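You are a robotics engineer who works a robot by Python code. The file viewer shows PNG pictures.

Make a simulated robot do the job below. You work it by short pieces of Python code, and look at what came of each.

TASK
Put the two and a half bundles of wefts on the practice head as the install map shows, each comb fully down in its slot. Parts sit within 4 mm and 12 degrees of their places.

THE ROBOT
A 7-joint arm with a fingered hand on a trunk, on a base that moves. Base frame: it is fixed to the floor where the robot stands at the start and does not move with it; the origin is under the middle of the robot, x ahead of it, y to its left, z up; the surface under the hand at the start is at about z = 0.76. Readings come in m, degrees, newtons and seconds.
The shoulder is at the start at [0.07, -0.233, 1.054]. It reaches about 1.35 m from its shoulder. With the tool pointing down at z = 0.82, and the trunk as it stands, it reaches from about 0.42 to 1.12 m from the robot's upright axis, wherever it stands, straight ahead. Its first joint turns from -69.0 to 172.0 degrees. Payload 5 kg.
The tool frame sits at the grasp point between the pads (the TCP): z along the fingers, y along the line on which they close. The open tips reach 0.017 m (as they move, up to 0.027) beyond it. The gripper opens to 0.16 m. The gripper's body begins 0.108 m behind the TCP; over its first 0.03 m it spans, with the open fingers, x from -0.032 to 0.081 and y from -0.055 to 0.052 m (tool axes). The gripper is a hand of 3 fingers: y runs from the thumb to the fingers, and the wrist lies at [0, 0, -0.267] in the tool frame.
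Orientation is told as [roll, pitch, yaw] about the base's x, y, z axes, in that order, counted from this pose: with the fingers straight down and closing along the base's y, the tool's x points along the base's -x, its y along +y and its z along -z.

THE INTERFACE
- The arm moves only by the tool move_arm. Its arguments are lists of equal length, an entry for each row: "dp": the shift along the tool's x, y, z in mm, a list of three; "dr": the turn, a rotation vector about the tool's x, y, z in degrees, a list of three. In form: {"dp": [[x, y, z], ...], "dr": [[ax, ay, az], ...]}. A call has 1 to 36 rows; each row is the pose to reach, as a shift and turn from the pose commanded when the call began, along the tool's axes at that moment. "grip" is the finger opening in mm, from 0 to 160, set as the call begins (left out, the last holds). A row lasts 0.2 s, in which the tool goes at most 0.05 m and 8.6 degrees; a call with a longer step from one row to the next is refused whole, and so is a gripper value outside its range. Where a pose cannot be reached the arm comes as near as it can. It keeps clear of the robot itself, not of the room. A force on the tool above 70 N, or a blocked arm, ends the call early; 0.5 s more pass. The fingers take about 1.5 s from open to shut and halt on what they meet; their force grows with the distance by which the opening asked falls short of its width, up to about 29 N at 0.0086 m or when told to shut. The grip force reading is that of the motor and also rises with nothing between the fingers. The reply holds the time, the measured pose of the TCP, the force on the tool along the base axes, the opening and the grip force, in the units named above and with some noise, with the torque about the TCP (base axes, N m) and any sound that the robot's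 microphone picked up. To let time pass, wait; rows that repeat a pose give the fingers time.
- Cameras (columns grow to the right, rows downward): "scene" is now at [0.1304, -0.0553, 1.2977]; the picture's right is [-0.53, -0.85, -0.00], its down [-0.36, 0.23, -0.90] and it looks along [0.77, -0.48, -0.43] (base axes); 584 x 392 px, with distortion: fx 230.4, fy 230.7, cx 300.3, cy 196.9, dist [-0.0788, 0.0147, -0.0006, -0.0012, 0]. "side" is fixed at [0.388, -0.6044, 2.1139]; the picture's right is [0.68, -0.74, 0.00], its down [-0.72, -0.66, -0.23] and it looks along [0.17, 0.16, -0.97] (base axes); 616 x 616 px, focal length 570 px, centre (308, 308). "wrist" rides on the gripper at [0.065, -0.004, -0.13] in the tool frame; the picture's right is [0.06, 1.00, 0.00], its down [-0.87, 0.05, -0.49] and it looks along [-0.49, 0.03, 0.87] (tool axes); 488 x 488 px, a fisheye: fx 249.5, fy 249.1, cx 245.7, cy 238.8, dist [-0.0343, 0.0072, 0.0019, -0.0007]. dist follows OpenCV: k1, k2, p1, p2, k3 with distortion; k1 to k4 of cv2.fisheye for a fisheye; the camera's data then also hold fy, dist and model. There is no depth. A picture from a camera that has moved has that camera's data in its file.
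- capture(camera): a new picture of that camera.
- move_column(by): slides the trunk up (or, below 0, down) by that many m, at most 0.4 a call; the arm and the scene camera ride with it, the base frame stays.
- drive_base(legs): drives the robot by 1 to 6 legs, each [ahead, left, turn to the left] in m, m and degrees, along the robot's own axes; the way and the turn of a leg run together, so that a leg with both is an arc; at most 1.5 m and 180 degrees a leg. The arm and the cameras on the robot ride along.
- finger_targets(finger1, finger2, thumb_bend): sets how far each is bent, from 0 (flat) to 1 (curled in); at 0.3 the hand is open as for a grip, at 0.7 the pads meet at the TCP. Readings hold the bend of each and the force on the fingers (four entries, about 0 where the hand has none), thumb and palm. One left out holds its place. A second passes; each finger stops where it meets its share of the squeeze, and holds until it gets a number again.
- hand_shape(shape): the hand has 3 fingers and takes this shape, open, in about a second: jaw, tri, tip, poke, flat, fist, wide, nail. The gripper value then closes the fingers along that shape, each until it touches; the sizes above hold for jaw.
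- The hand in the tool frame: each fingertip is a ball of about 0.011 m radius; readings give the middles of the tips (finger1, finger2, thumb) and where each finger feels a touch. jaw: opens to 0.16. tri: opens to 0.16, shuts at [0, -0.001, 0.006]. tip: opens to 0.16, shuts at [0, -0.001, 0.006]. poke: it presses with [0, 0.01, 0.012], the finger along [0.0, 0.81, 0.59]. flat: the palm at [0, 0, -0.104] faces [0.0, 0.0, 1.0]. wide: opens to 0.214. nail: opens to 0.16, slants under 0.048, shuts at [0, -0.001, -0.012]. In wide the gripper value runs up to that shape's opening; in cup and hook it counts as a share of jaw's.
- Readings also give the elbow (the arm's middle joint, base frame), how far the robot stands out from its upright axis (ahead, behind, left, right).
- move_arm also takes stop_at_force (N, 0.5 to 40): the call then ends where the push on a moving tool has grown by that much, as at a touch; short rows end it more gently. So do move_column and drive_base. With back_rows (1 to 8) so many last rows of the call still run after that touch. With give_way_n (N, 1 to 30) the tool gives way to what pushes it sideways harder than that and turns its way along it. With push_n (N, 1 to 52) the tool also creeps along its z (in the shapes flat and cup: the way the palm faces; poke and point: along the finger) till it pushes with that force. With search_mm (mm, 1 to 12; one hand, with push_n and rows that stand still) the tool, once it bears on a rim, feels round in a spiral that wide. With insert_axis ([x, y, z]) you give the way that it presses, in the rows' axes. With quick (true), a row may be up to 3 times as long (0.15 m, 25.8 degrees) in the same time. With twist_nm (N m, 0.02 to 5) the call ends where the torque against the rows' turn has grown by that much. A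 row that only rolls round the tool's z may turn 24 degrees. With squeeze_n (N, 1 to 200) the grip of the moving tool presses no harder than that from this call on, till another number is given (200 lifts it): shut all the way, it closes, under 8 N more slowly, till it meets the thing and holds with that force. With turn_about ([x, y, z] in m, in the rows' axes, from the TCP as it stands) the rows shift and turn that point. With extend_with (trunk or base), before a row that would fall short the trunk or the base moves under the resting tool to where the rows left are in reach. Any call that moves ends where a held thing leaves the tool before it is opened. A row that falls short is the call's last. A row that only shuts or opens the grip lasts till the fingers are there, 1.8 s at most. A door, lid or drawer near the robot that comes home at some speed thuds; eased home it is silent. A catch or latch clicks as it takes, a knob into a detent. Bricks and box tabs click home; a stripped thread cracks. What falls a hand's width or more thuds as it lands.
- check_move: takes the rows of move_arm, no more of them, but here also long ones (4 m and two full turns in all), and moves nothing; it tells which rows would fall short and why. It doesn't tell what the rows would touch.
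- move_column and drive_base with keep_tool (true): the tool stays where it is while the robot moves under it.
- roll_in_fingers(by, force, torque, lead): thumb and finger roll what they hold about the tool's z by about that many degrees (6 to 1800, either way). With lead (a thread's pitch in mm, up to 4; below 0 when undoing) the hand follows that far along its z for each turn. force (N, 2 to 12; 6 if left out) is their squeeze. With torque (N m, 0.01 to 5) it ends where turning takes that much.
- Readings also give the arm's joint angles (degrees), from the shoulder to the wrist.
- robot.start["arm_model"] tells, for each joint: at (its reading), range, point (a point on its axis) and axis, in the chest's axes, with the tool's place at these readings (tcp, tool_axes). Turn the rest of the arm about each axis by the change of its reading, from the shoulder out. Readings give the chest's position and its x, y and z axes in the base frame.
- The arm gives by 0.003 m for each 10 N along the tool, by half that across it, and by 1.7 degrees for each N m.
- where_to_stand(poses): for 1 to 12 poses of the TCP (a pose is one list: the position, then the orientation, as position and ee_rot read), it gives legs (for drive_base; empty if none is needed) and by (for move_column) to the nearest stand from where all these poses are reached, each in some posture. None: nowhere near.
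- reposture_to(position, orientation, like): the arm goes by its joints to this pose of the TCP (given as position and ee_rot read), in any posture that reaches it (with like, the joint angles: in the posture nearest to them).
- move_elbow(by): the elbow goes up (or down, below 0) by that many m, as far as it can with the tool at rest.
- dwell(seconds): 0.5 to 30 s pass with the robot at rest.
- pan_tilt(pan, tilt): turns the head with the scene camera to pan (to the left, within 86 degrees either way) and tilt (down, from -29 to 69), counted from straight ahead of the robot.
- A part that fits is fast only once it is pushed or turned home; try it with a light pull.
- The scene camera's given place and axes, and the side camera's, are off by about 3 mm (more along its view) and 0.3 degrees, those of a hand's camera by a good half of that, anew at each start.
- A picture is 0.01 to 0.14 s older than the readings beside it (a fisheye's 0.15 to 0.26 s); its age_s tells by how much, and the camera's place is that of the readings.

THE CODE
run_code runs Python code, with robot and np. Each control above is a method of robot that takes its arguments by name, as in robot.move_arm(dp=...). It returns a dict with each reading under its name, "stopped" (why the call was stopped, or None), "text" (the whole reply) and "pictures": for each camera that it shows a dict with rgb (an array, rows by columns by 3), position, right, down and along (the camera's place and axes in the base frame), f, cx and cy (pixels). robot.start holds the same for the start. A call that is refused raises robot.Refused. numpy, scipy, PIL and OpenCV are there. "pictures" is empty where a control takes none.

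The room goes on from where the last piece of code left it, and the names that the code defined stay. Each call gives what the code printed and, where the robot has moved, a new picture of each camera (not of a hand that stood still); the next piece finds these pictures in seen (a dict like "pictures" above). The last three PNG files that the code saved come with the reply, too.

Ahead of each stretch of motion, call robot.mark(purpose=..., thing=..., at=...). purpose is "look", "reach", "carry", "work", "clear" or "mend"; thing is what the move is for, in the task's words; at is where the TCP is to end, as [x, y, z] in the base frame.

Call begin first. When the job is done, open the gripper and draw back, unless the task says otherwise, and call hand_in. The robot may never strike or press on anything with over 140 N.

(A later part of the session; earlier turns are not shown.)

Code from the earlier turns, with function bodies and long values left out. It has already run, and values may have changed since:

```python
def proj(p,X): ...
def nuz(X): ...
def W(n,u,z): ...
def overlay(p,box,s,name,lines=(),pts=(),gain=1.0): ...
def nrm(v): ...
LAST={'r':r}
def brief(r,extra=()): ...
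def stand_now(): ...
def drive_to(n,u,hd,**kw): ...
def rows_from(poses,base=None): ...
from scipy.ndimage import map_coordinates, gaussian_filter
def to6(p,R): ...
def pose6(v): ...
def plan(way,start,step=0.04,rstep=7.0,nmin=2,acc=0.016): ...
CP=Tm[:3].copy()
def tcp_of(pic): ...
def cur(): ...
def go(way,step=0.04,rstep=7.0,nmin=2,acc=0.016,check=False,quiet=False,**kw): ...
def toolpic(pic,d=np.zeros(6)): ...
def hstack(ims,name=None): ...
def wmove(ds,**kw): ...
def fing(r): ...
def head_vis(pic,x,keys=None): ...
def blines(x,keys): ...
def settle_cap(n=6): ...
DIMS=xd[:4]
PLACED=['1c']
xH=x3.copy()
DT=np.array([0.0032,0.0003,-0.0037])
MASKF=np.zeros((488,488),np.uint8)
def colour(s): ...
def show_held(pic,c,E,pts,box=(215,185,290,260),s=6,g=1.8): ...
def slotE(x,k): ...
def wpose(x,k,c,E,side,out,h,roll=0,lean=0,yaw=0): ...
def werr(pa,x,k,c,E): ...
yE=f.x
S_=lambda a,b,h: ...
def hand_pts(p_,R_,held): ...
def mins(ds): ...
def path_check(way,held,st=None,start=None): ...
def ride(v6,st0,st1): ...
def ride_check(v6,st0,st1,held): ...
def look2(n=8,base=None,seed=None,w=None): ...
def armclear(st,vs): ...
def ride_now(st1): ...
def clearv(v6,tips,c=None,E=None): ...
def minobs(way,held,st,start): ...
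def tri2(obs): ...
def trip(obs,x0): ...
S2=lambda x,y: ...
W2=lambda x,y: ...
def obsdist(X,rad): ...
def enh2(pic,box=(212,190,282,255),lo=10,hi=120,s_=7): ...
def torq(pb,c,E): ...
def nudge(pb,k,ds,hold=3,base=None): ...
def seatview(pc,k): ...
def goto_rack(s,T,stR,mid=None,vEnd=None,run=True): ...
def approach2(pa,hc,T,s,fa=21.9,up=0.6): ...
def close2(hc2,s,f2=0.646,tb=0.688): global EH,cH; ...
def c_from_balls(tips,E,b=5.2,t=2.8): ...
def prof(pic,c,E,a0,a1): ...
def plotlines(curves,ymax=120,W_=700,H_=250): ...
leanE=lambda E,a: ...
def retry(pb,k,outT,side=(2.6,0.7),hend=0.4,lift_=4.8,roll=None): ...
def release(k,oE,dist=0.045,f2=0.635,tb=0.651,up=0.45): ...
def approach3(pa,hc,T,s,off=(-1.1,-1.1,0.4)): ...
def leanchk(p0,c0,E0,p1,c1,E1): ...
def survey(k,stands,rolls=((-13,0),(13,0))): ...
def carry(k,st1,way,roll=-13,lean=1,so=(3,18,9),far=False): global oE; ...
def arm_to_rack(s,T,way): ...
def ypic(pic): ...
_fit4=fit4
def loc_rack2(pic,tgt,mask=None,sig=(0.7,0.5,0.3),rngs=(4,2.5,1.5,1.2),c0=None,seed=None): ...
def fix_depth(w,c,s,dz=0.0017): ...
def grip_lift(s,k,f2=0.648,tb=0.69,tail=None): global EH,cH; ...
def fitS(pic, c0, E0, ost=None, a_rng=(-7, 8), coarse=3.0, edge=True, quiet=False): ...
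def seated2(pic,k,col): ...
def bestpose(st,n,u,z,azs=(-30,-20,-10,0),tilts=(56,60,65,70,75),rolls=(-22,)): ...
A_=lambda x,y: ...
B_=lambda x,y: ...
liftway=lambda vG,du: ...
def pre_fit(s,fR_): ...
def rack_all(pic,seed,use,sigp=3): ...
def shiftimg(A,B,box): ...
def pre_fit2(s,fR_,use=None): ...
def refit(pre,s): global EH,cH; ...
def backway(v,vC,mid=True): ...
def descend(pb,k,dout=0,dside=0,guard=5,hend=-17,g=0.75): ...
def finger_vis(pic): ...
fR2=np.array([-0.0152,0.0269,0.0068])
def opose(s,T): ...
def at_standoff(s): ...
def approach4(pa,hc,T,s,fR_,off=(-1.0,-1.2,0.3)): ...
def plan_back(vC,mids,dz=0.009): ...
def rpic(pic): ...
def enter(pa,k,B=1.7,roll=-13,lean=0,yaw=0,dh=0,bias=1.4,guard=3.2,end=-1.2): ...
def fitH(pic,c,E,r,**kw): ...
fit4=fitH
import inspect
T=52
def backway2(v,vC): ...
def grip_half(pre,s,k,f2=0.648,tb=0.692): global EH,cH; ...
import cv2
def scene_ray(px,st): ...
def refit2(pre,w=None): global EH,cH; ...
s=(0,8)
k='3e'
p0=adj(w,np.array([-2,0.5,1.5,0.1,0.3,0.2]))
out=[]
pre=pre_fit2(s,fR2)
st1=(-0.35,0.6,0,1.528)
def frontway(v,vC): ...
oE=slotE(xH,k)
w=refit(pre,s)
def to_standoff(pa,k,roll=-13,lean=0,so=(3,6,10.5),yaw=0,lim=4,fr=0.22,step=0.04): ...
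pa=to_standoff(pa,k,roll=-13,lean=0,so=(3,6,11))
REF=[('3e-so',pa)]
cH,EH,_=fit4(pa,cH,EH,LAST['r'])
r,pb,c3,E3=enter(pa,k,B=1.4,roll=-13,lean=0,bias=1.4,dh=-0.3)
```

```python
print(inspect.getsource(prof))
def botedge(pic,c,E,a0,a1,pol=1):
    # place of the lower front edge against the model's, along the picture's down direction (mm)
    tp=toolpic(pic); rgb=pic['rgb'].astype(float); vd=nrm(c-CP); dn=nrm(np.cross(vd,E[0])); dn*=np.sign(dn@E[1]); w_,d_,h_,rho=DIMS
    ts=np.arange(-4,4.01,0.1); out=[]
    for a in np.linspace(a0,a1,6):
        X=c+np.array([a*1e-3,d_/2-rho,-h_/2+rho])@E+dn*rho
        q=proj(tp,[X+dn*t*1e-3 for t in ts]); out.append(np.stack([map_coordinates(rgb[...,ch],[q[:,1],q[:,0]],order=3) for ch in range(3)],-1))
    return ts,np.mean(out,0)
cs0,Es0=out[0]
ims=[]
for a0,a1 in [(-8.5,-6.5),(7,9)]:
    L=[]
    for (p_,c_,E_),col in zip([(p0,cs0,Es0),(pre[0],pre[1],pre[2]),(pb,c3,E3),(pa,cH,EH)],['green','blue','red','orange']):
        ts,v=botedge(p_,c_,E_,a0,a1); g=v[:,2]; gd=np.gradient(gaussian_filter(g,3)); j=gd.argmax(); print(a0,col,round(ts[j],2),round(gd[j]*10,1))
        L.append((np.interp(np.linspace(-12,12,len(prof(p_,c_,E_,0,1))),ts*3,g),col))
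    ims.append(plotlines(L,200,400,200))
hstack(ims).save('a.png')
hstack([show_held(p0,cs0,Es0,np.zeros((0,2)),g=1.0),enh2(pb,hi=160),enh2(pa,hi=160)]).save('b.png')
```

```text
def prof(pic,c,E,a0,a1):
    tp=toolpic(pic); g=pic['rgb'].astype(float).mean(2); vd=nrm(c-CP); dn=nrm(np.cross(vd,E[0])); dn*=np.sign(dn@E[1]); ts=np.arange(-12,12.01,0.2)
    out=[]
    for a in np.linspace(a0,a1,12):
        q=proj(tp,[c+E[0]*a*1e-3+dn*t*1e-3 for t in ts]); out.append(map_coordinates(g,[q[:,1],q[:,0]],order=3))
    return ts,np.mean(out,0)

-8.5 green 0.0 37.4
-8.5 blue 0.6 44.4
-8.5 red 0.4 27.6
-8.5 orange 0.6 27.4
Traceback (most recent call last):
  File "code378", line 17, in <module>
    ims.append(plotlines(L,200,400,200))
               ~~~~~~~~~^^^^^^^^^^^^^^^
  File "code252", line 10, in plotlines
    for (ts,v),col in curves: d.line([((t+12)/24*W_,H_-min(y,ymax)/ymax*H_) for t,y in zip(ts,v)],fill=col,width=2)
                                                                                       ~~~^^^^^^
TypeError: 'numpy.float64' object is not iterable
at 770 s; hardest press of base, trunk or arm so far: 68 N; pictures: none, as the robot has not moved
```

```python
cH,EH=c3,leanE(E3,-4.0); print(werr(pb,xH,k,c3,E3),werr(pb,xH,k,cH,EH))
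e=werr(pb,xH,k,cH,EH); assert e[1]>3.5
r,pb,c3,E3=retry(pb,k,1.5,side=(2.8,1.0),hend=1.0,lift_=6.0)
```

```text
[  3.2   2.5   3.4 -13.1   0.3   0.2] [  3.3   4.1   3.1 -13.1  -3.7  -0.3]
  clear (np.float64(17.2), 'T:3e')
t 774.5 F [ 0.02  0.01 -0.15] mean ff 9.7 10.0 tips [[25.7, 7.3], [-13.0, 3.5]] None
   [0.01, -0.02, -0.04]
  head [-2.5 -0.7  0.3 -0.3 -0.4  0.6] step [-0.5  0.   0.5] 0.42 22 24
[  0.8   1.2   1.6 -13.1  -3.6  -0.2]
  stitch fit [-0.0029  0.007   0.0102] [0.2  0.35 0.  ] contrast -67.6
[  1.    1.6   1.5 -13.1  -3.6  -0.2]
at 775 s; hardest press of base, trunk or arm so far: 68 N; pictures: scene, wrist, side, a.png
```

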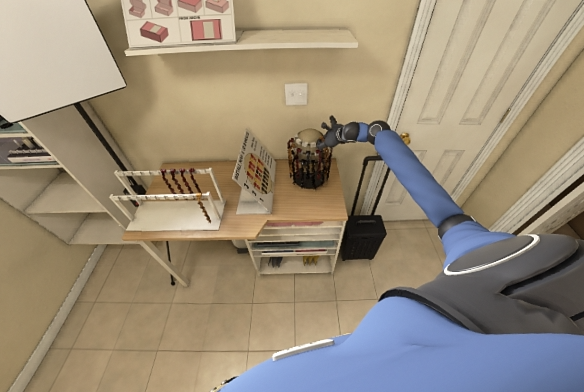

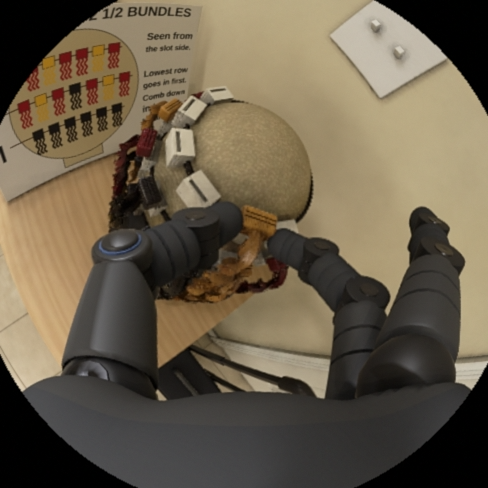

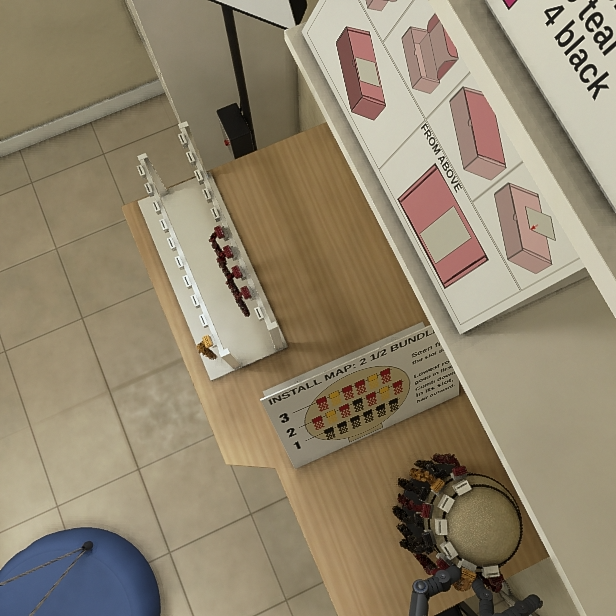

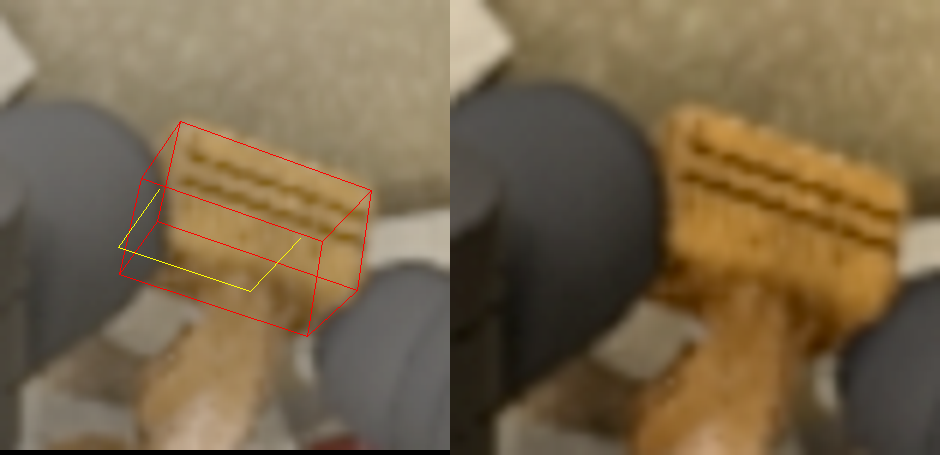

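```python
r,base,pc=descend(pb,k,dout=0.2,dside=0,guard=5,hend=-16)
```

```text
final roll, lean -1.6 -2.8
  clear (np.float64(5.7), '2:3e')
t 777.4 F [0.2  0.69 1.5 ]  ff 10.4 10.4 tips [[25.7, 7.3], [-13.0, 3.5]] stopped in row 12: the force on the tool changed by as much as was asked; the commanded pose now lies on the row's line, as far along as the tool got
  head [-0.7 -1.4  0.5 -0.3 -0.4  0.5] step [ 1.8 -0.7  0.3] 0.44 27 27
[  0.5   2.  -13.9  -1.9  -2.9  -0.2]
at 777 s; hardest press of base, trunk or arm so far: 68 N; pictures: scene, wrist, side, a.png
```

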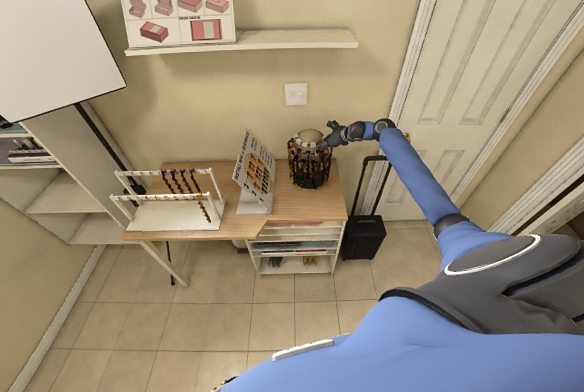

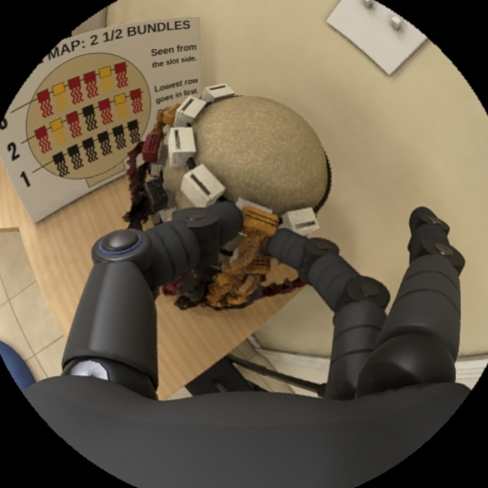

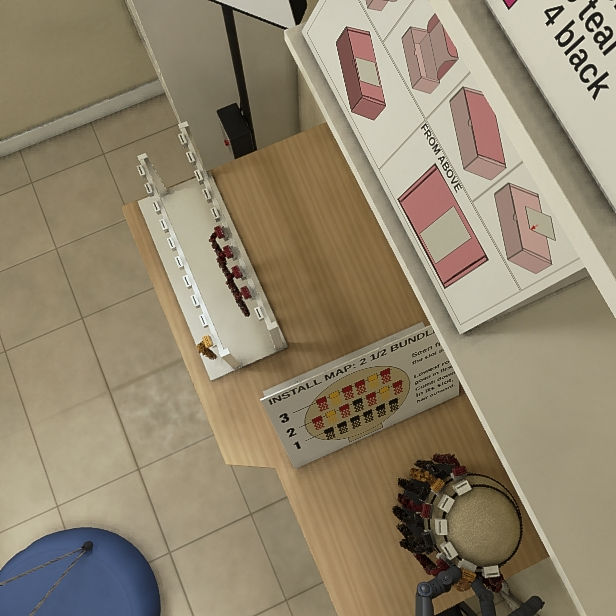

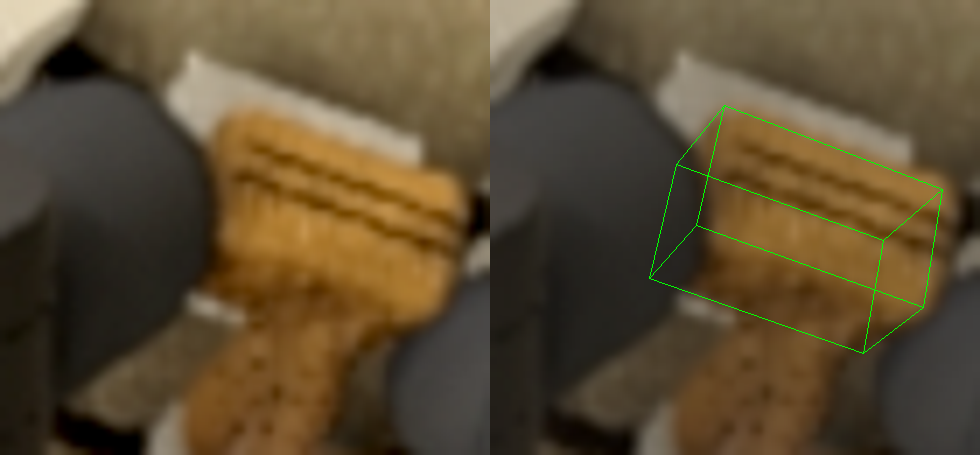

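```python
REF+=[('3e-seat',pc)]
r=release(k,oE,f2=0.624,tb=0.659); PLACED.append(k)
pb=look2(10,MASKF); im=seated2(pb,k,'Y'); hstack([im,overlay(pb,(200,140,330,240),4,None,[],gain=1.3)]).save('a.png'); REF+=[('3e-rel',pb)]
s=(1,5); k='3f'; vG,vO=opose(s,T); print(vG.round(3), to6(*cur()).round(3))
stR=(-0.35,-0.38,0,1.528); st0=stand_now()
vEnd=np.r_[0.425,vG[1],1.085,vG[3],56,vG[5]]; vC=ride(vEnd,stR,st0); print(vC.round(3))
way=[vC]
path_check(way,False); ride_check(vC,st0,stR,False); print(armclear(stR,[vEnd,vO,vG]))
P_=plan(way,to6(*cur())); print(min(clearv(v,LAST['r']['fingertips']) for v in P_))
```

```text
open [0.0, 0.0, 0.0, 0.0, 0.0, 0.0] [[-0.0153, 0.0271, 0.0064], [-0.0003, -0.0221, 0.0051]]
t 779.8 nuz [0.7066 0.7422 1.1007] F [-0.6, 0.2, 0.1] w 0.1238 ff 0.1 q [17.3, 45.7, 0.7, 95.4, -54.1, -30.0, 128.2] stop None
  head [-1.1 -2.4 -1.2 -0.1 -0.4  0.6] step [-0.3 -1.  -1.7] 0.52 44 46
  seat 3e [-0.5 -0.  -0.3] 0.95 52
[  0.587  -0.054   1.043  -3.743  51.686 -20.345] [  0.705   0.74    1.1    35.719  52.396 -22.582]
[  0.435   0.924   1.085  -3.243  56.    -20.345]
  hand {'head': 24} arm [{}, {}, {}] margin [ 8. 13. 13. 13. 13.] best 13.0
  ride hand {} arm {} ends [  0.425  -0.054   1.085  -3.743  56.    -20.345]
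  8 rackF189 |  13 rackF189 |  12 rackF189 |  12 rackF189
(np.float64(41.4), '2:h3e')
at 780 s; hardest press of base, trunk or arm so far: 68 N; pictures: scene, wrist, side, a.png
```

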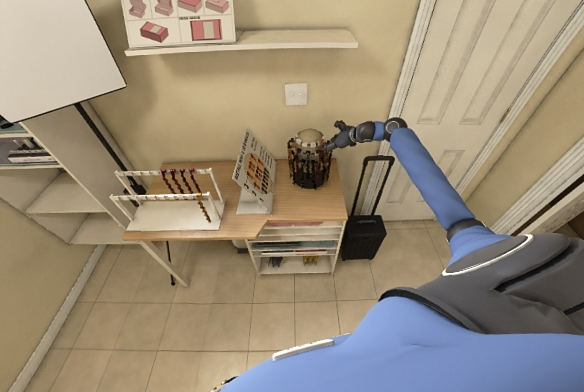

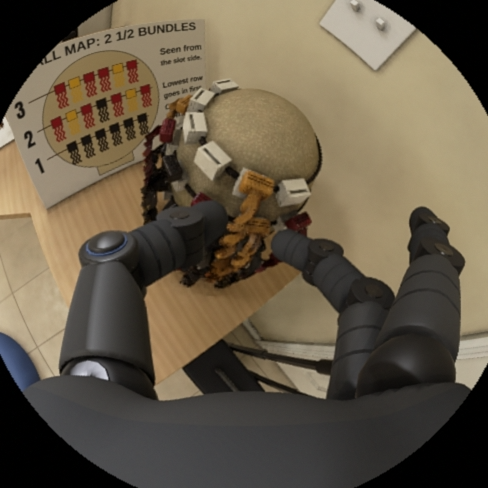

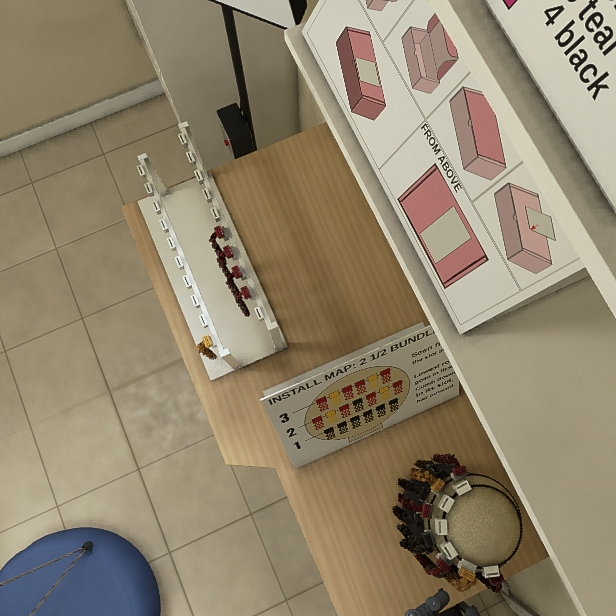

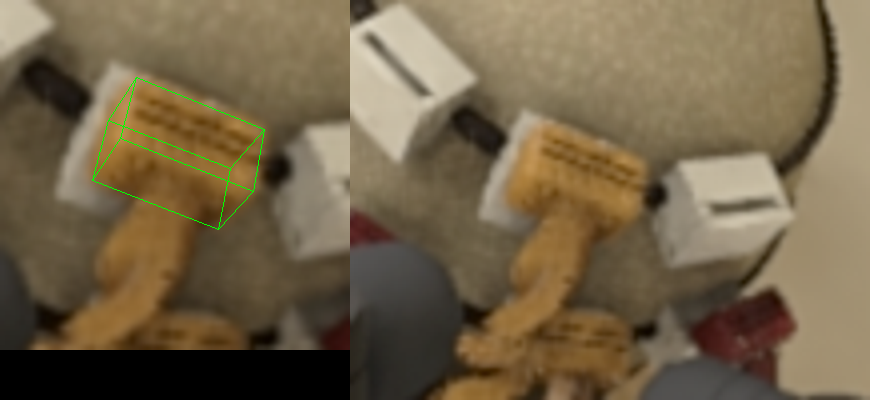

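```python
robot.mark(purpose='reach',thing='red weft on the rack',at=[float(x) for x in W(*vG[:3])])
r=go(way,check=True,step=0.045)
assert ride_now(stR)>0.03
r=drive_to(*stR[:3])
r=go([vO],check=True)
pa,hc=at_standoff(s); print(nuz(np.array(r['elbow'])))
```

```text
t 783.1 nuz [0.4367 0.9261 1.0848] F [-0.1, -0.6, -0.1] w 0.1238 ff 0.0 q [-27.0, 33.6, 24.8, 132.0, -20.7, -60.4, 129.0] stop None
   rows 11 err [ 2.2  1.8 -1.   0.   0.3  0.2]
  ride arm (real elbow) {}
t 788.0 nuz [ 0.4272 -0.0451  1.085 ] F [-1.2, -1.3, -0.3] w 0.1238 ff 0.2 q [-27.1, 33.6, 24.9, 131.8, -20.8, -60.2, 129.1] stop None
stand [-0.352 -0.374 -0.3    1.531]
t 789.9 nuz [ 0.5497 -0.0576  1.0592] F [0.3, -0.4, -0.1] w 0.1238 ff 0.1 q [-10.1, 37.7, 18.5, 117.6, -34.1, -61.7, 137.6] stop None
   rows 7 err [-1.3 -2.9 -1.   0.1  0.2  0. ]
  rack [-1.2  0.4 -0.6 -0.2  0.4  0.1] [ 0.5 -0.1 -0. ] 0.73 4
[ 0.5929 -0.0457  1.0373] [[0.0158, 0.115, -0.007], [-0.0153, 0.0271, 0.0064], [-0.0003, -0.0221, 0.0051]]
[array([17.9, 46.5, 16.9]), array([-33.3,  46.6,  15.3])]
[-0.0947  0.1578  1.0978]
at 790 s; hardest press of base, trunk or arm so far: 68 N; pictures: scene, wrist, side, a.png
```

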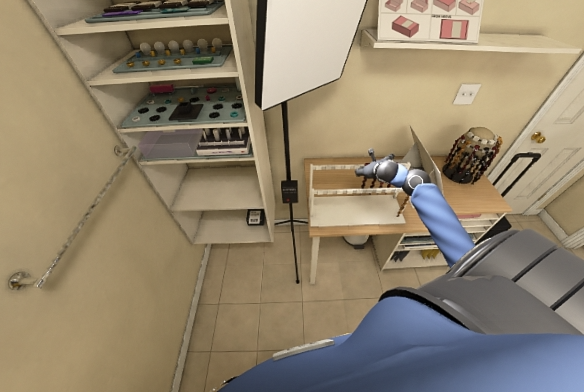

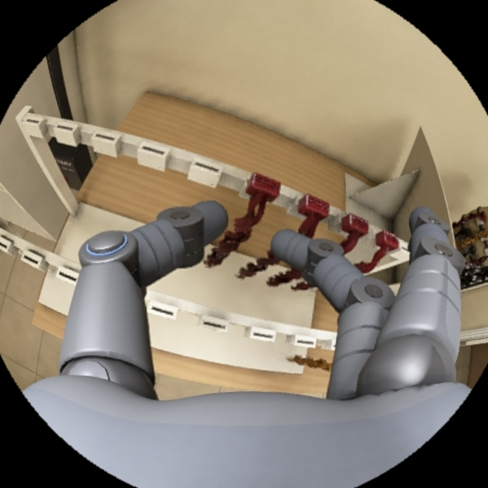

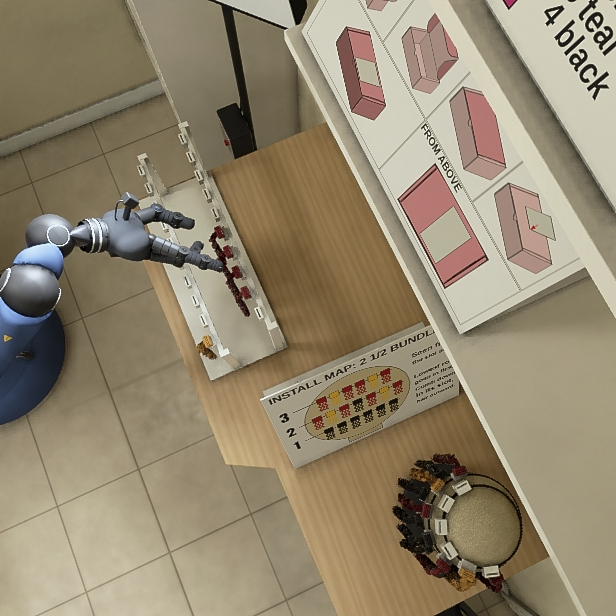

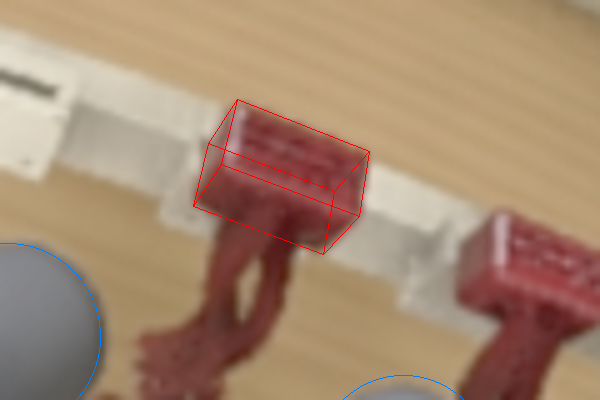

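```python
paR,hcR=pa,hc
pre=approach4(pa,hc,T,s,fR2,off=(-1.0,-1.7,0.7))
cH,EH=pre[1]+nrm(pre[1]-CP)*0.001,pre[2]
st1=(-0.28,0.95,0,1.528); st0=stand_now()
vC=np.array([0.42,0.0,1.18,0,59,-23]); v=to6(*cur())+[0,0,0.009,0,0,0]; way=backway2(v,vC)
path_check(way,True,start=v); ride_check(vC,st0,st1,True)
v1=ride(vC,st0,st1); vS=wpose(xH,k,cH,EH,3,12,12,-13,0); vM=wpose(xH,k,cH,EH,0,110,30,-12,0,-8); print(v1.round(3),vM.round(3),vS.round(3))
path_check([vM,vS],True,st1,v1)
```

```text
t 791.2 nuz [ 0.5912 -0.0525  1.045 ] F [-0.4, 0.3, -1.4] w 0.1238 ff 0.1 q [-6.4, 38.6, 15.8, 112.0, -31.0, -59.8, 135.4] stop None
  ff [0.0, 0.2, 0.0, 0.0, 0.1, 0.0]
  held [-0.0031  0.0058  0.0094] d [-1.   0.2 -0.4] [-1.  -0.1] sd 0.95 72 balls [array([22.6,  7.4,  2.8]), array([-28.6,   6.4,   2.3])]
[-3.7  2.8 -1.4 -0.2  0.3  0.1] 0.76 [59, 31, 16]
  depth corrections [ 0.9 -0.6]
  held [-0.0032  0.0058  0.0096] d [-0. -0. -0.] [-1.  -0.1] sd 0.94 73 balls [array([22.6,  7.5,  3. ]), array([-28.6,   6.5,   2.4])]
  balls [array([22.6,  7.5,  3. ]), array([-28.6,   6.5,   2.4])]
  hand {'rackF': -4, 'rackB': -12} arm [{}, {}, {}] margin [-2. 10. 10.  9. -4.] best 10.0
  ride hand {'rackF': 33} arm {} ends [  0.494   1.32    1.18    0.3    59.    -23.   ]
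[  0.494   1.32    1.18    0.3    59.    -23.   ] [  0.739   0.846   1.125  51.844  54.281 -33.86 ] [  0.771   0.755   1.107  58.904  53.713 -35.349]
  hand {'head': -10} arm [{}, {}, {}] margin [-3. 10. 10.  9.  7.] best 10.0
at 791 s; hardest press of base, trunk or arm so far: 68 N; pictures: scene, wrist, side, a.png
```

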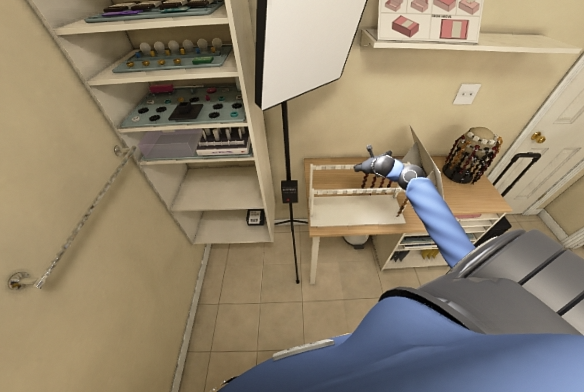

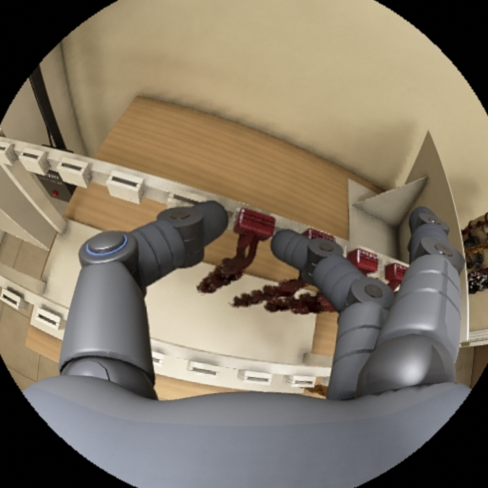

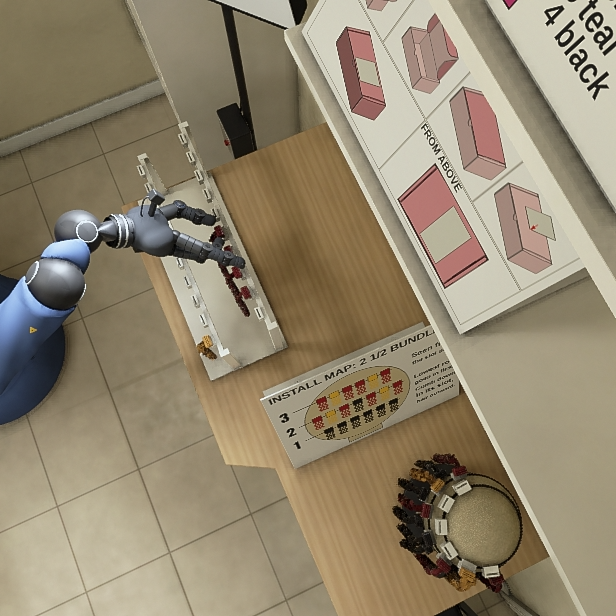

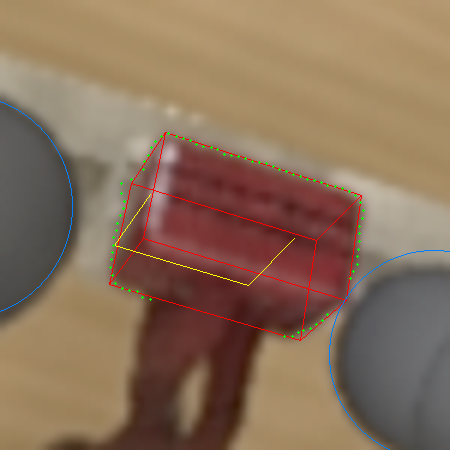

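```python
pre=(pre[0],pre[1]+nrm(pre[1]-CP)*0.0006,pre[2],pre[3])
vC=np.array([0.42,0.04,1.18,-3,58,-23])
r=grip_half(pre,s,k)
r=go(backway2(to6(*cur()),vC),check=True,step=0.045,acc=0.013); fing(r)
assert r['stopped'] is None and min(r['finger forces'][1],r['finger forces'][4])>4
oE=slotE(xH,k)
assert ride_now(st1)>0.03
r=drive_to(*st1[:3]); fing(r)
w=refit2(pre)
```

```text
{'finger forces': [0.0, 6.0, 0.0, 0.0, 2.8, 0.0], 'fingertips': [[0.0158, 0.115, -0.007], [-0.0159, 0.022, 0.0059], [-0.001, -0.0167, 0.0058]]}
  F nuz [1.5 2.8 1.1] mean [-0.2  1.5  0.8] [0.1, 0.64, 0.69]
Traceback (most recent call last):
  File "code384", line 3, in <module>
    r=grip_half(pre,s,k)
  File "code348", line 5, in grip_half
    if min(r['finger forces'][1],r['finger forces'][4])<3.0: raise RuntimeError('no grip')
                                                             ^^^^^^^^^^^^^^^^^^^^^^^^^^^^^
RuntimeError: no grip
at 793 s; hardest press of base, trunk or arm so far: 68 N; pictures: scene, wrist, side
```

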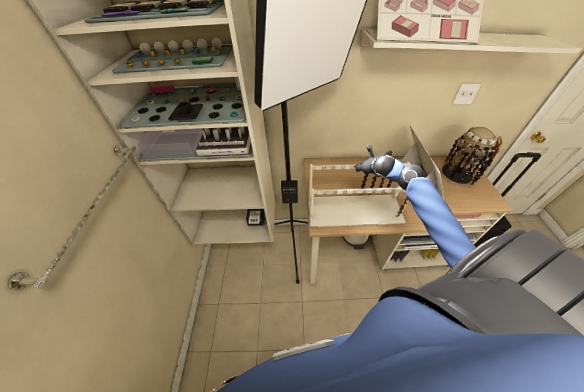

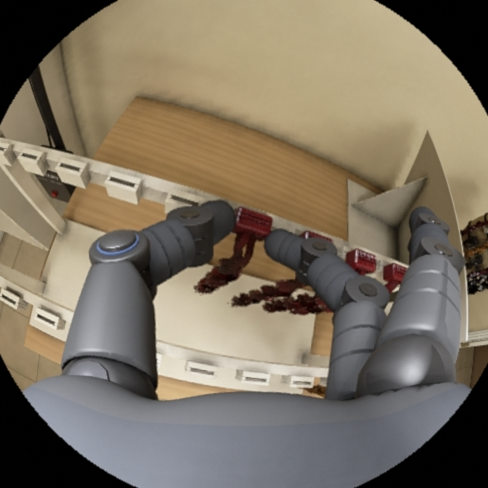

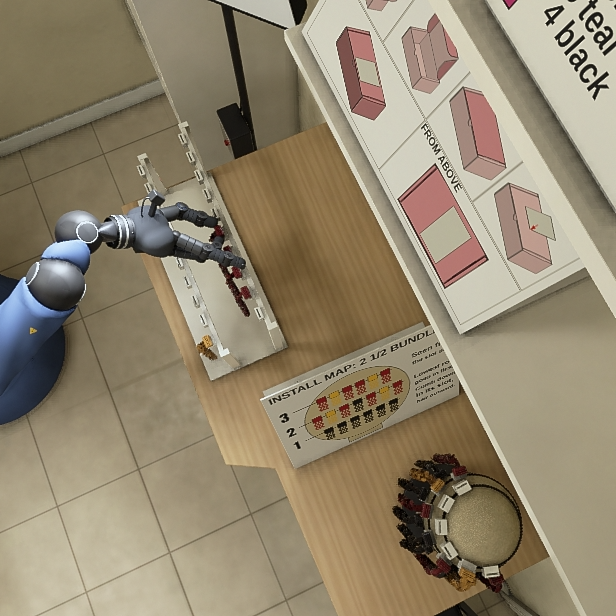

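```python
r=LAST['r']; print(r['touch']); w=refit2(pre)
```

```text
[None, [-0.0117, 0.0147, 0.0071], [-0.0023, -0.0074, 0.0058]]
  stitch fit [-0.0035  0.0074  0.0104] [ 0.  -0.4  1.5] contrast -27.7
  held [-0.0029  0.0068  0.0107] d [-0.8 -0.5  0.1] [1.4 0. ] sd 0.93 36 balls [array([17.6,  9.7,  2.5]), array([-23.8,   7.8,   2.7])]
  held [-0.0029  0.0068  0.0107] d [-0.  0.  0.] [0.1 0. ] sd 0.95 36 balls [array([17.6,  9.7,  2.5]), array([-23.8,   7.8,   2.7])]
at 794 s; hardest press of base, trunk or arm so far: 68 N; pictures: a.png, b.png
```

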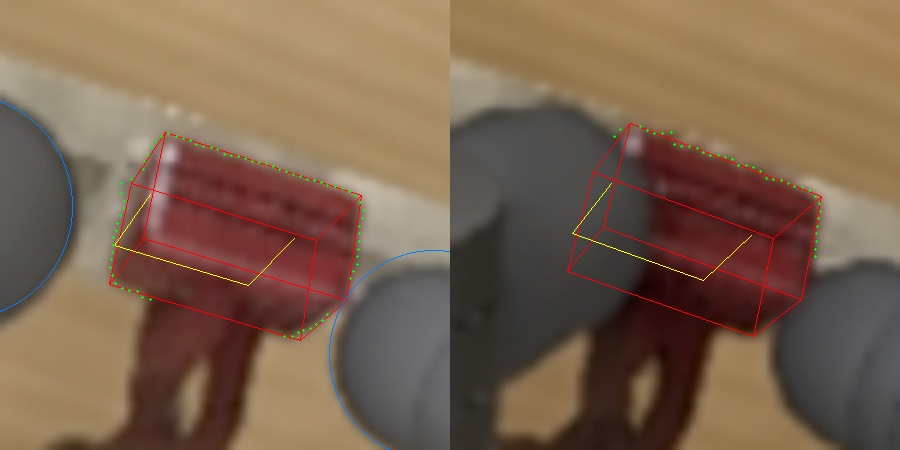

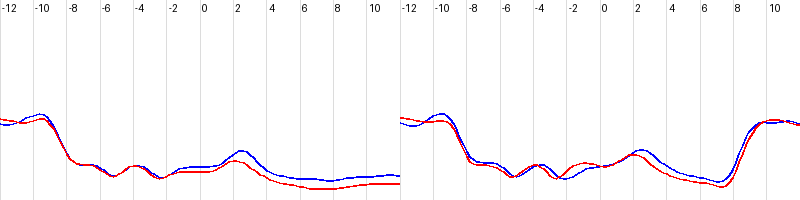

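```python
r=grip_half(pre,s,k,f2=0.654,tb=0.703)
w=refit2(pre)
```

```text
{'finger forces': [0.1, 4.4, 0.0, 0.1, 2.2, 0.1], 'fingertips': [[0.0158, 0.115, -0.007], [-0.0153, 0.0234, 0.0068], [-0.0001, -0.0144, 0.0053]]}
  F nuz [0.2 1.9 0.2] mean [-0.5  3.3  1. ] [0.1, 0.64, 0.7]
Traceback (most recent call last):
  File "code386", line 1, in <module>
    r=grip_half(pre,s,k,f2=0.654,tb=0.703)
  File "code348", line 5, in grip_half
    if min(r['finger forces'][1],r['finger forces'][4])<3.0: raise RuntimeError('no grip')
                                                             ^^^^^^^^^^^^^^^^^^^^^^^^^^^^^
RuntimeError: no grip
at 795 s; hardest press of base, trunk or arm so far: 68 N; pictures: scene, wrist, side
```

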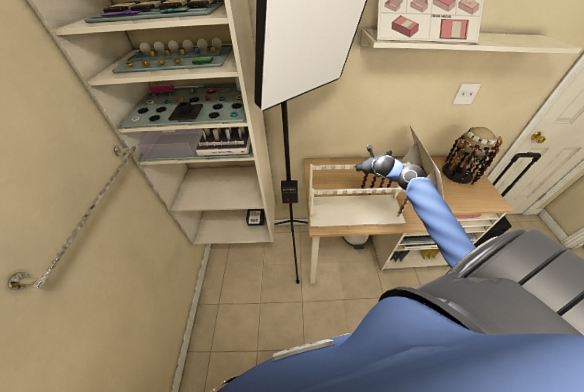

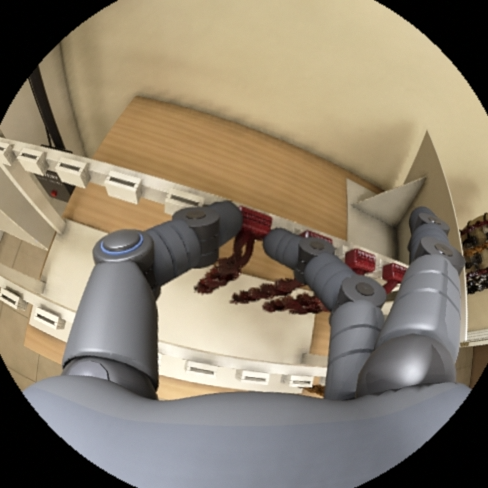

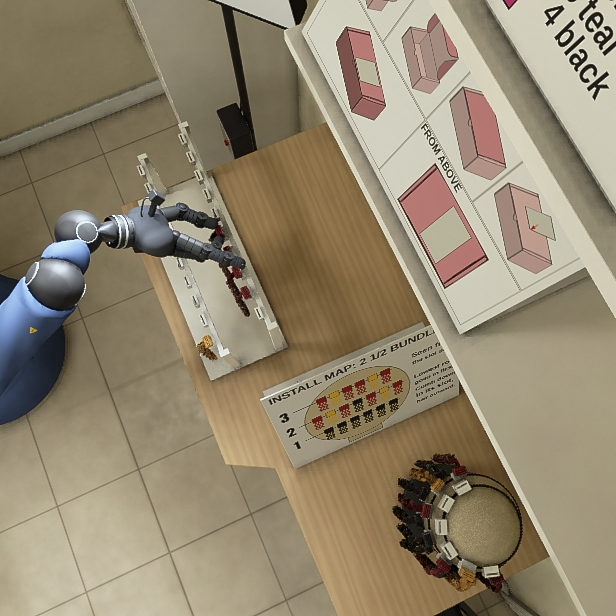

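```python
r=LAST['r']; print(r['touch'], r['fingertips']); w0=w; w=settle_cap(10)
c,E,pts=_fit4(w,cH,EH,r,sw=0.2,sdepth=0.1)
hstack([enh2(pre[0],hi=140),enh2(w0,hi=140),enh2(w,hi=140)]).save('a.png')
print([ (E@(np.array(t)+DT-c)*1e3).round(1) for t in r['touch'][1:]], DT)
```

```text
[None, [-0.0119, 0.015, 0.0081], [-0.0019, -0.0065, 0.0045]] [[0.0158, 0.115, -0.007], [-0.0153, 0.0234, 0.0068], [-0.0001, -0.0144, 0.0053]]
  held [-0.0028  0.0039  0.0105] d [-2.  -0.4 -0.3] [ 2.4 -0. ] sd 0.66 42 balls [array([21.4,  8. ,  3.3]), array([-19.3,   6.5,   5. ])]
[array([12.4,  6.4,  2.7]), array([-11.3,   6.8,   6.3])] [ 0.0032  0.0003 -0.0037]
at 795 s; hardest press of base, trunk or arm so far: 68 N; pictures: a.png
```

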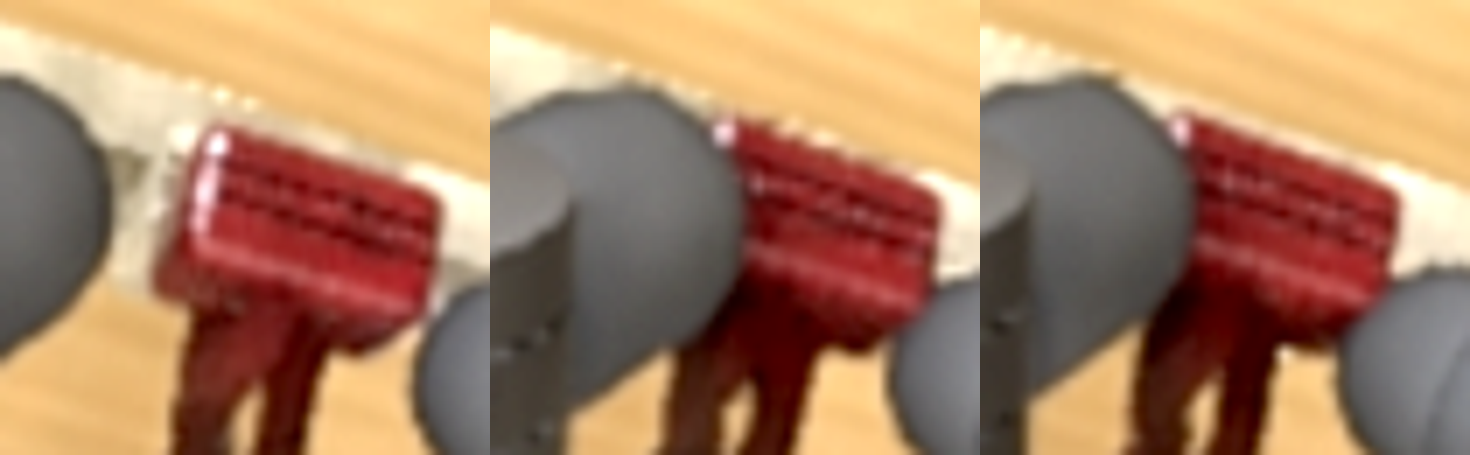

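```python
robot.mark(purpose='mend',thing='red weft on the rack',at=[float(x) for x in cur()[0]+S_(-0.3,-1.6,-1.7)])
r=robot.finger_targets(finger2=0.624,thumb_bend=0.659); LAST['r']=r; fing(r)
r=wmove([S_(-0.2,-0.9,-1.0),S_(-0.3,-1.6,-1.7)]); print(r['finger forces'],r['touch'])
pre=pre_fit2(s,fR2)
```

```text
{'finger forces': [0.0, 0.9, 0.0, 0.1, 0.0, 0.0], 'fingertips': [[0.0158, 0.115, -0.007], [-0.0153, 0.025, 0.007], [0.0, -0.0235, 0.0053]]}
t 797.5 nuz [ 0.5915 -0.0533  1.0455] F [-1.4, -0.8, 1.8] w 0.1248 ff 0.9 q [-6.3, 38.6, 15.5, 111.8, -30.8, -59.8, 135.2] stop None
[0.0, 1.7, 0.0, 0.0, 0.1, 0.1] [None, [-0.0144, 0.0256, 0.0074], None]
  held [-0.0031  0.0065  0.0093] d [-0.4  0.2 -0.2] [-1.   0.1] sd 0.93 63 balls [array([22.1,  7.4,  2.6]), array([-30.6,   6.3,   1.8])]
[-3.7  3.2 -3.  -0.6  0.3  0.6] 1.0 [52, 30, 13]
  depth corrections [ 0.9 -1.9]
  held [-0.0029  0.0064  0.0088] d [-0.  0. -0.] [-1.   0.1] sd 0.93 63 balls [array([22.2,  7.2,  2.1]), array([-30.5,   6. ,   1.3])]
  balls [array([22.2,  7.2,  2.1]), array([-30.5,   6. ,   1.3])]
at 797 s; hardest press of base, trunk or arm so far: 68 N; pictures: scene, wrist, side, a.png
```

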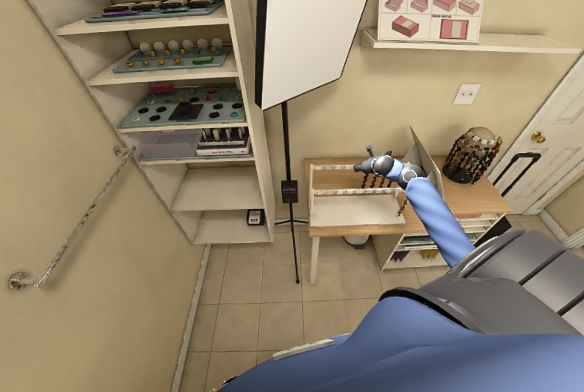

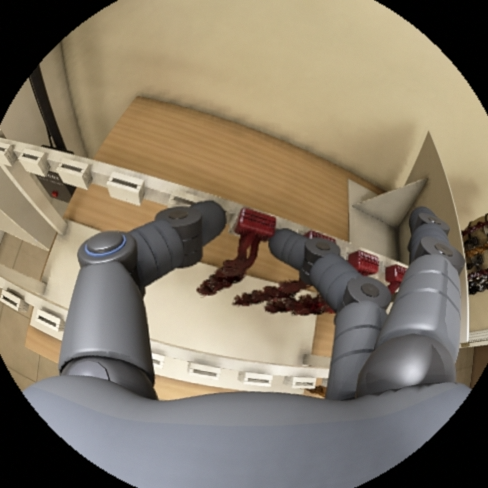

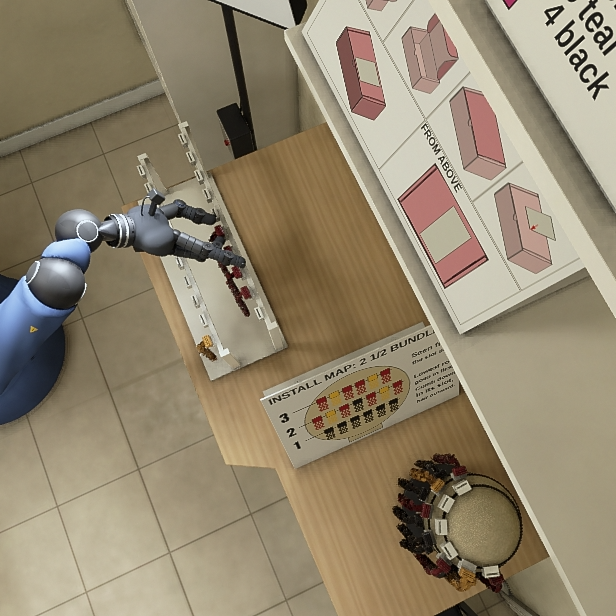

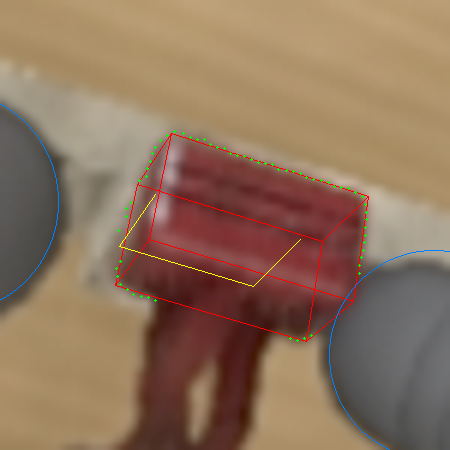

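```python
def hdr_in_tool(pic,use):
    pq=rack_all(pic,np.r_[-3.7,3,-2,-0.2,0.3,0.3],use); p2,R2=tcp_of(pq); return nuz(p2).round(4), nuz(tcp_of(pic)[0]).round(4)
for p_ in (w0,w,pre[0]): print(hdr_in_tool(p_,[(1,7),(1,8)]))
hstack([overlay(p_,(90,160,230,230),5,None,[],gain=1.0) for p_ in (w0,pre[0])]).save('a.png')
g0=w0['rgb'].astype(np.float32).mean(2); g1=pre[0]['rgb'].astype(np.float32).mean(2)
for (x,y) in [(125,186),(73,170),(33,158),(202,367),(257,376),(362,260),(395,275),(140,100),(425,135)]:
    p1,st_,er=cv2.calcOpticalFlowPyrLK(np.uint8(g0),np.uint8(g1),np.array([[[x,y]]],np.float32),None,winSize=(21,21),maxLevel=1); print((x,y),(p1[0,0]-[x,y]).round(2))
```

```text
[-3.6  4.9 -2.3 -0.5  0.4  0.3] 0.52 [30, 14]
(array([ 0.5855, -0.0552,  1.0444]), array([ 0.5909, -0.0532,  1.0466]))
[-3.3  3.5 -1.  -0.4  0.4  0.3] 0.55 [27, 16]
(array([ 0.5859, -0.0526,  1.0449]), array([ 0.5906, -0.0514,  1.0458]))
[-2.9  5.  -2.  -0.6  0.4  0.4] 0.61 [29, 14]
(array([ 0.5871, -0.0548,  1.0429]), array([ 0.5918, -0.0527,  1.0446]))
(125, 186) [-0.25  1.13]
(73, 170) [-0.55  0.93]
(33, 158) [-0.67  0.77]
(202, 367) [0.8  1.72]
(257, 376) [0.56 1.52]
(362, 260) [1.08 1.66]
(395, 275) [0.77 1.22]
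(140, 100) [0.37 0.2 ]
(425, 135) [0.51 0.59]
at 797 s; hardest press of base, trunk or arm so far: 68 N; pictures: a.png
```

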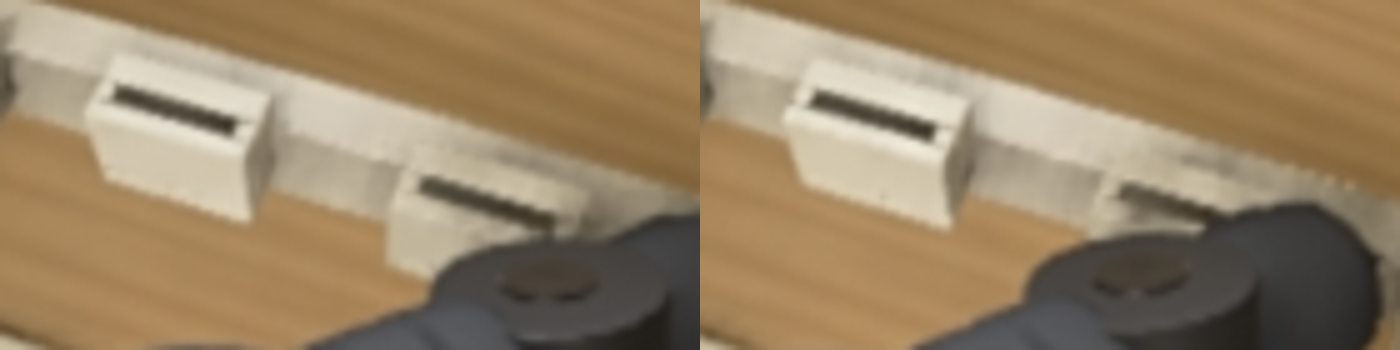

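```python
r=wmove([S_(0.2,-0.8,-0.2),S_(0.3,-1.4,-0.4)]); print(r['finger forces'],r['touch'])
pre=pre_fit2(s,fR2)
```

```text
t 798.4 nuz [ 0.5938 -0.0536  1.0439] F [-1.5, 2.2, 1.5] w 0.1246 ff 1.9 q [-6.1, 38.6, 15.4, 111.6, -30.5, -59.7, 134.9] stop None
[0.0, 4.0, 0.1, 0.0, 0.0, 0.1] [None, [-0.0157, 0.0375, 0.0049], None]
  held [-0.0041  0.006   0.0088] d [-0.6  1.2 -0.8] [-1.1  0. ] sd 0.93 65 balls [array([22.3,  6.5,  3.1]), array([-30.4,   5.1,   2.4])]
[-3.8  2.2 -1.4  0.1  0.4  0.4] 0.93 [55, 29, 13]
  depth corrections [ 0.1 -1.8]
  held [-0.0037  0.0059  0.0081] d [-0.  0. -0.] [-1.   0.1] sd 0.94 66 balls [array([22.5,  6. ,  2.4]), array([-30.2,   4.8,   1.7])]
  balls [array([22.5,  6. ,  2.4]), array([-30.2,   4.8,   1.7])]
at 800 s; hardest press of base, trunk or arm so far: 68 N; pictures: scene, wrist, side, a.png
```

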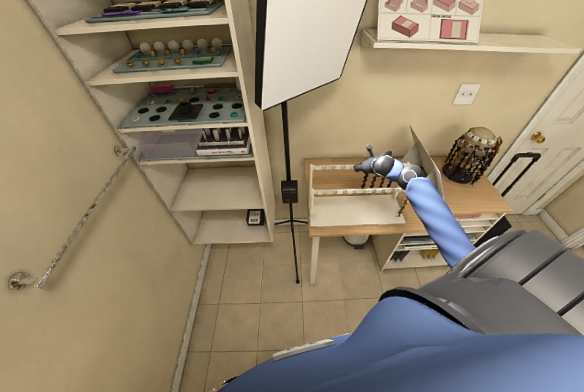

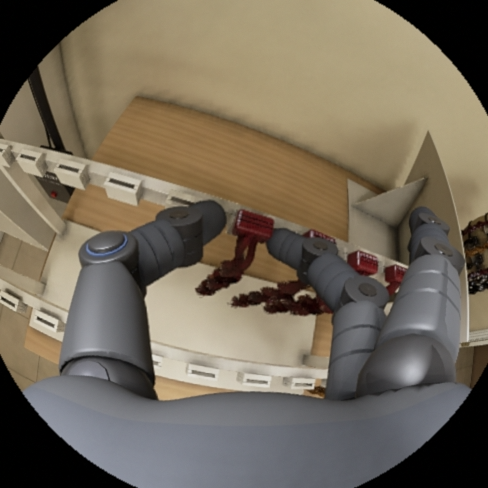

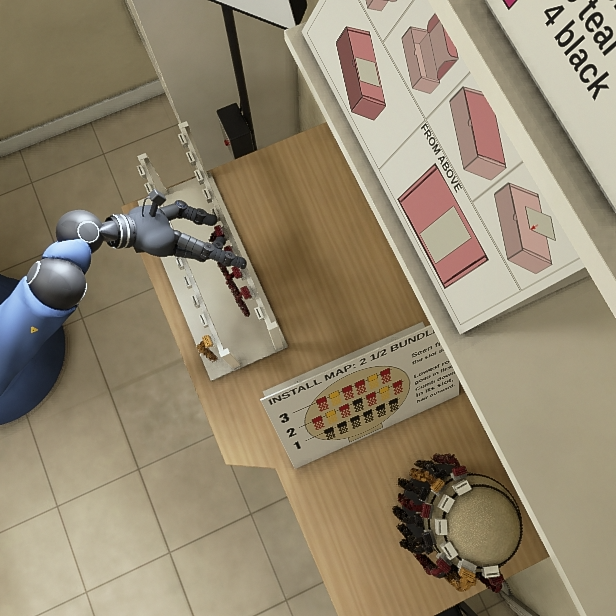

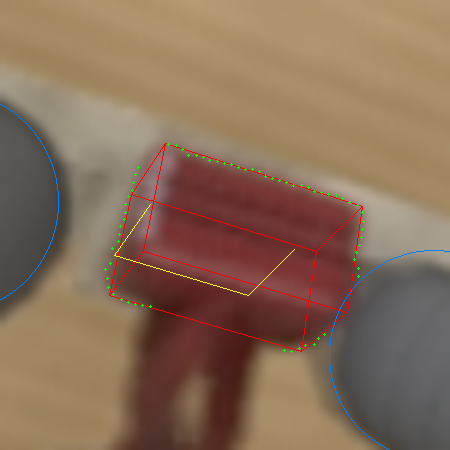

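```python
pre=pre_fit2(s,fR2)
```

```text
held [-0.0041  0.005   0.0089] d [-1.5  1.3 -1.1] [-1.6  0.1] sd 1.21 62 balls [array([23.1,  6.5,  3.3]), array([-29.6,   4.8,   2.8])]
[-3.9  2.7 -1.8  0.1  0.1  0.4] 1.03 [53, 28, 13]
  depth corrections [ 0.4 -1.7]
  held [-0.0039  0.005   0.0083] d [ 0.   0.1 -0. ] [-1.4  0.1] sd 1.16 63 balls [array([23.2,  6.1,  2.8]), array([-29.4,   4.6,   2.2])]
  balls [array([23.2,  6.1,  2.8]), array([-29.4,   4.6,   2.2])]
at 800 s; hardest press of base, trunk or arm so far: 68 N; pictures: a.png
```

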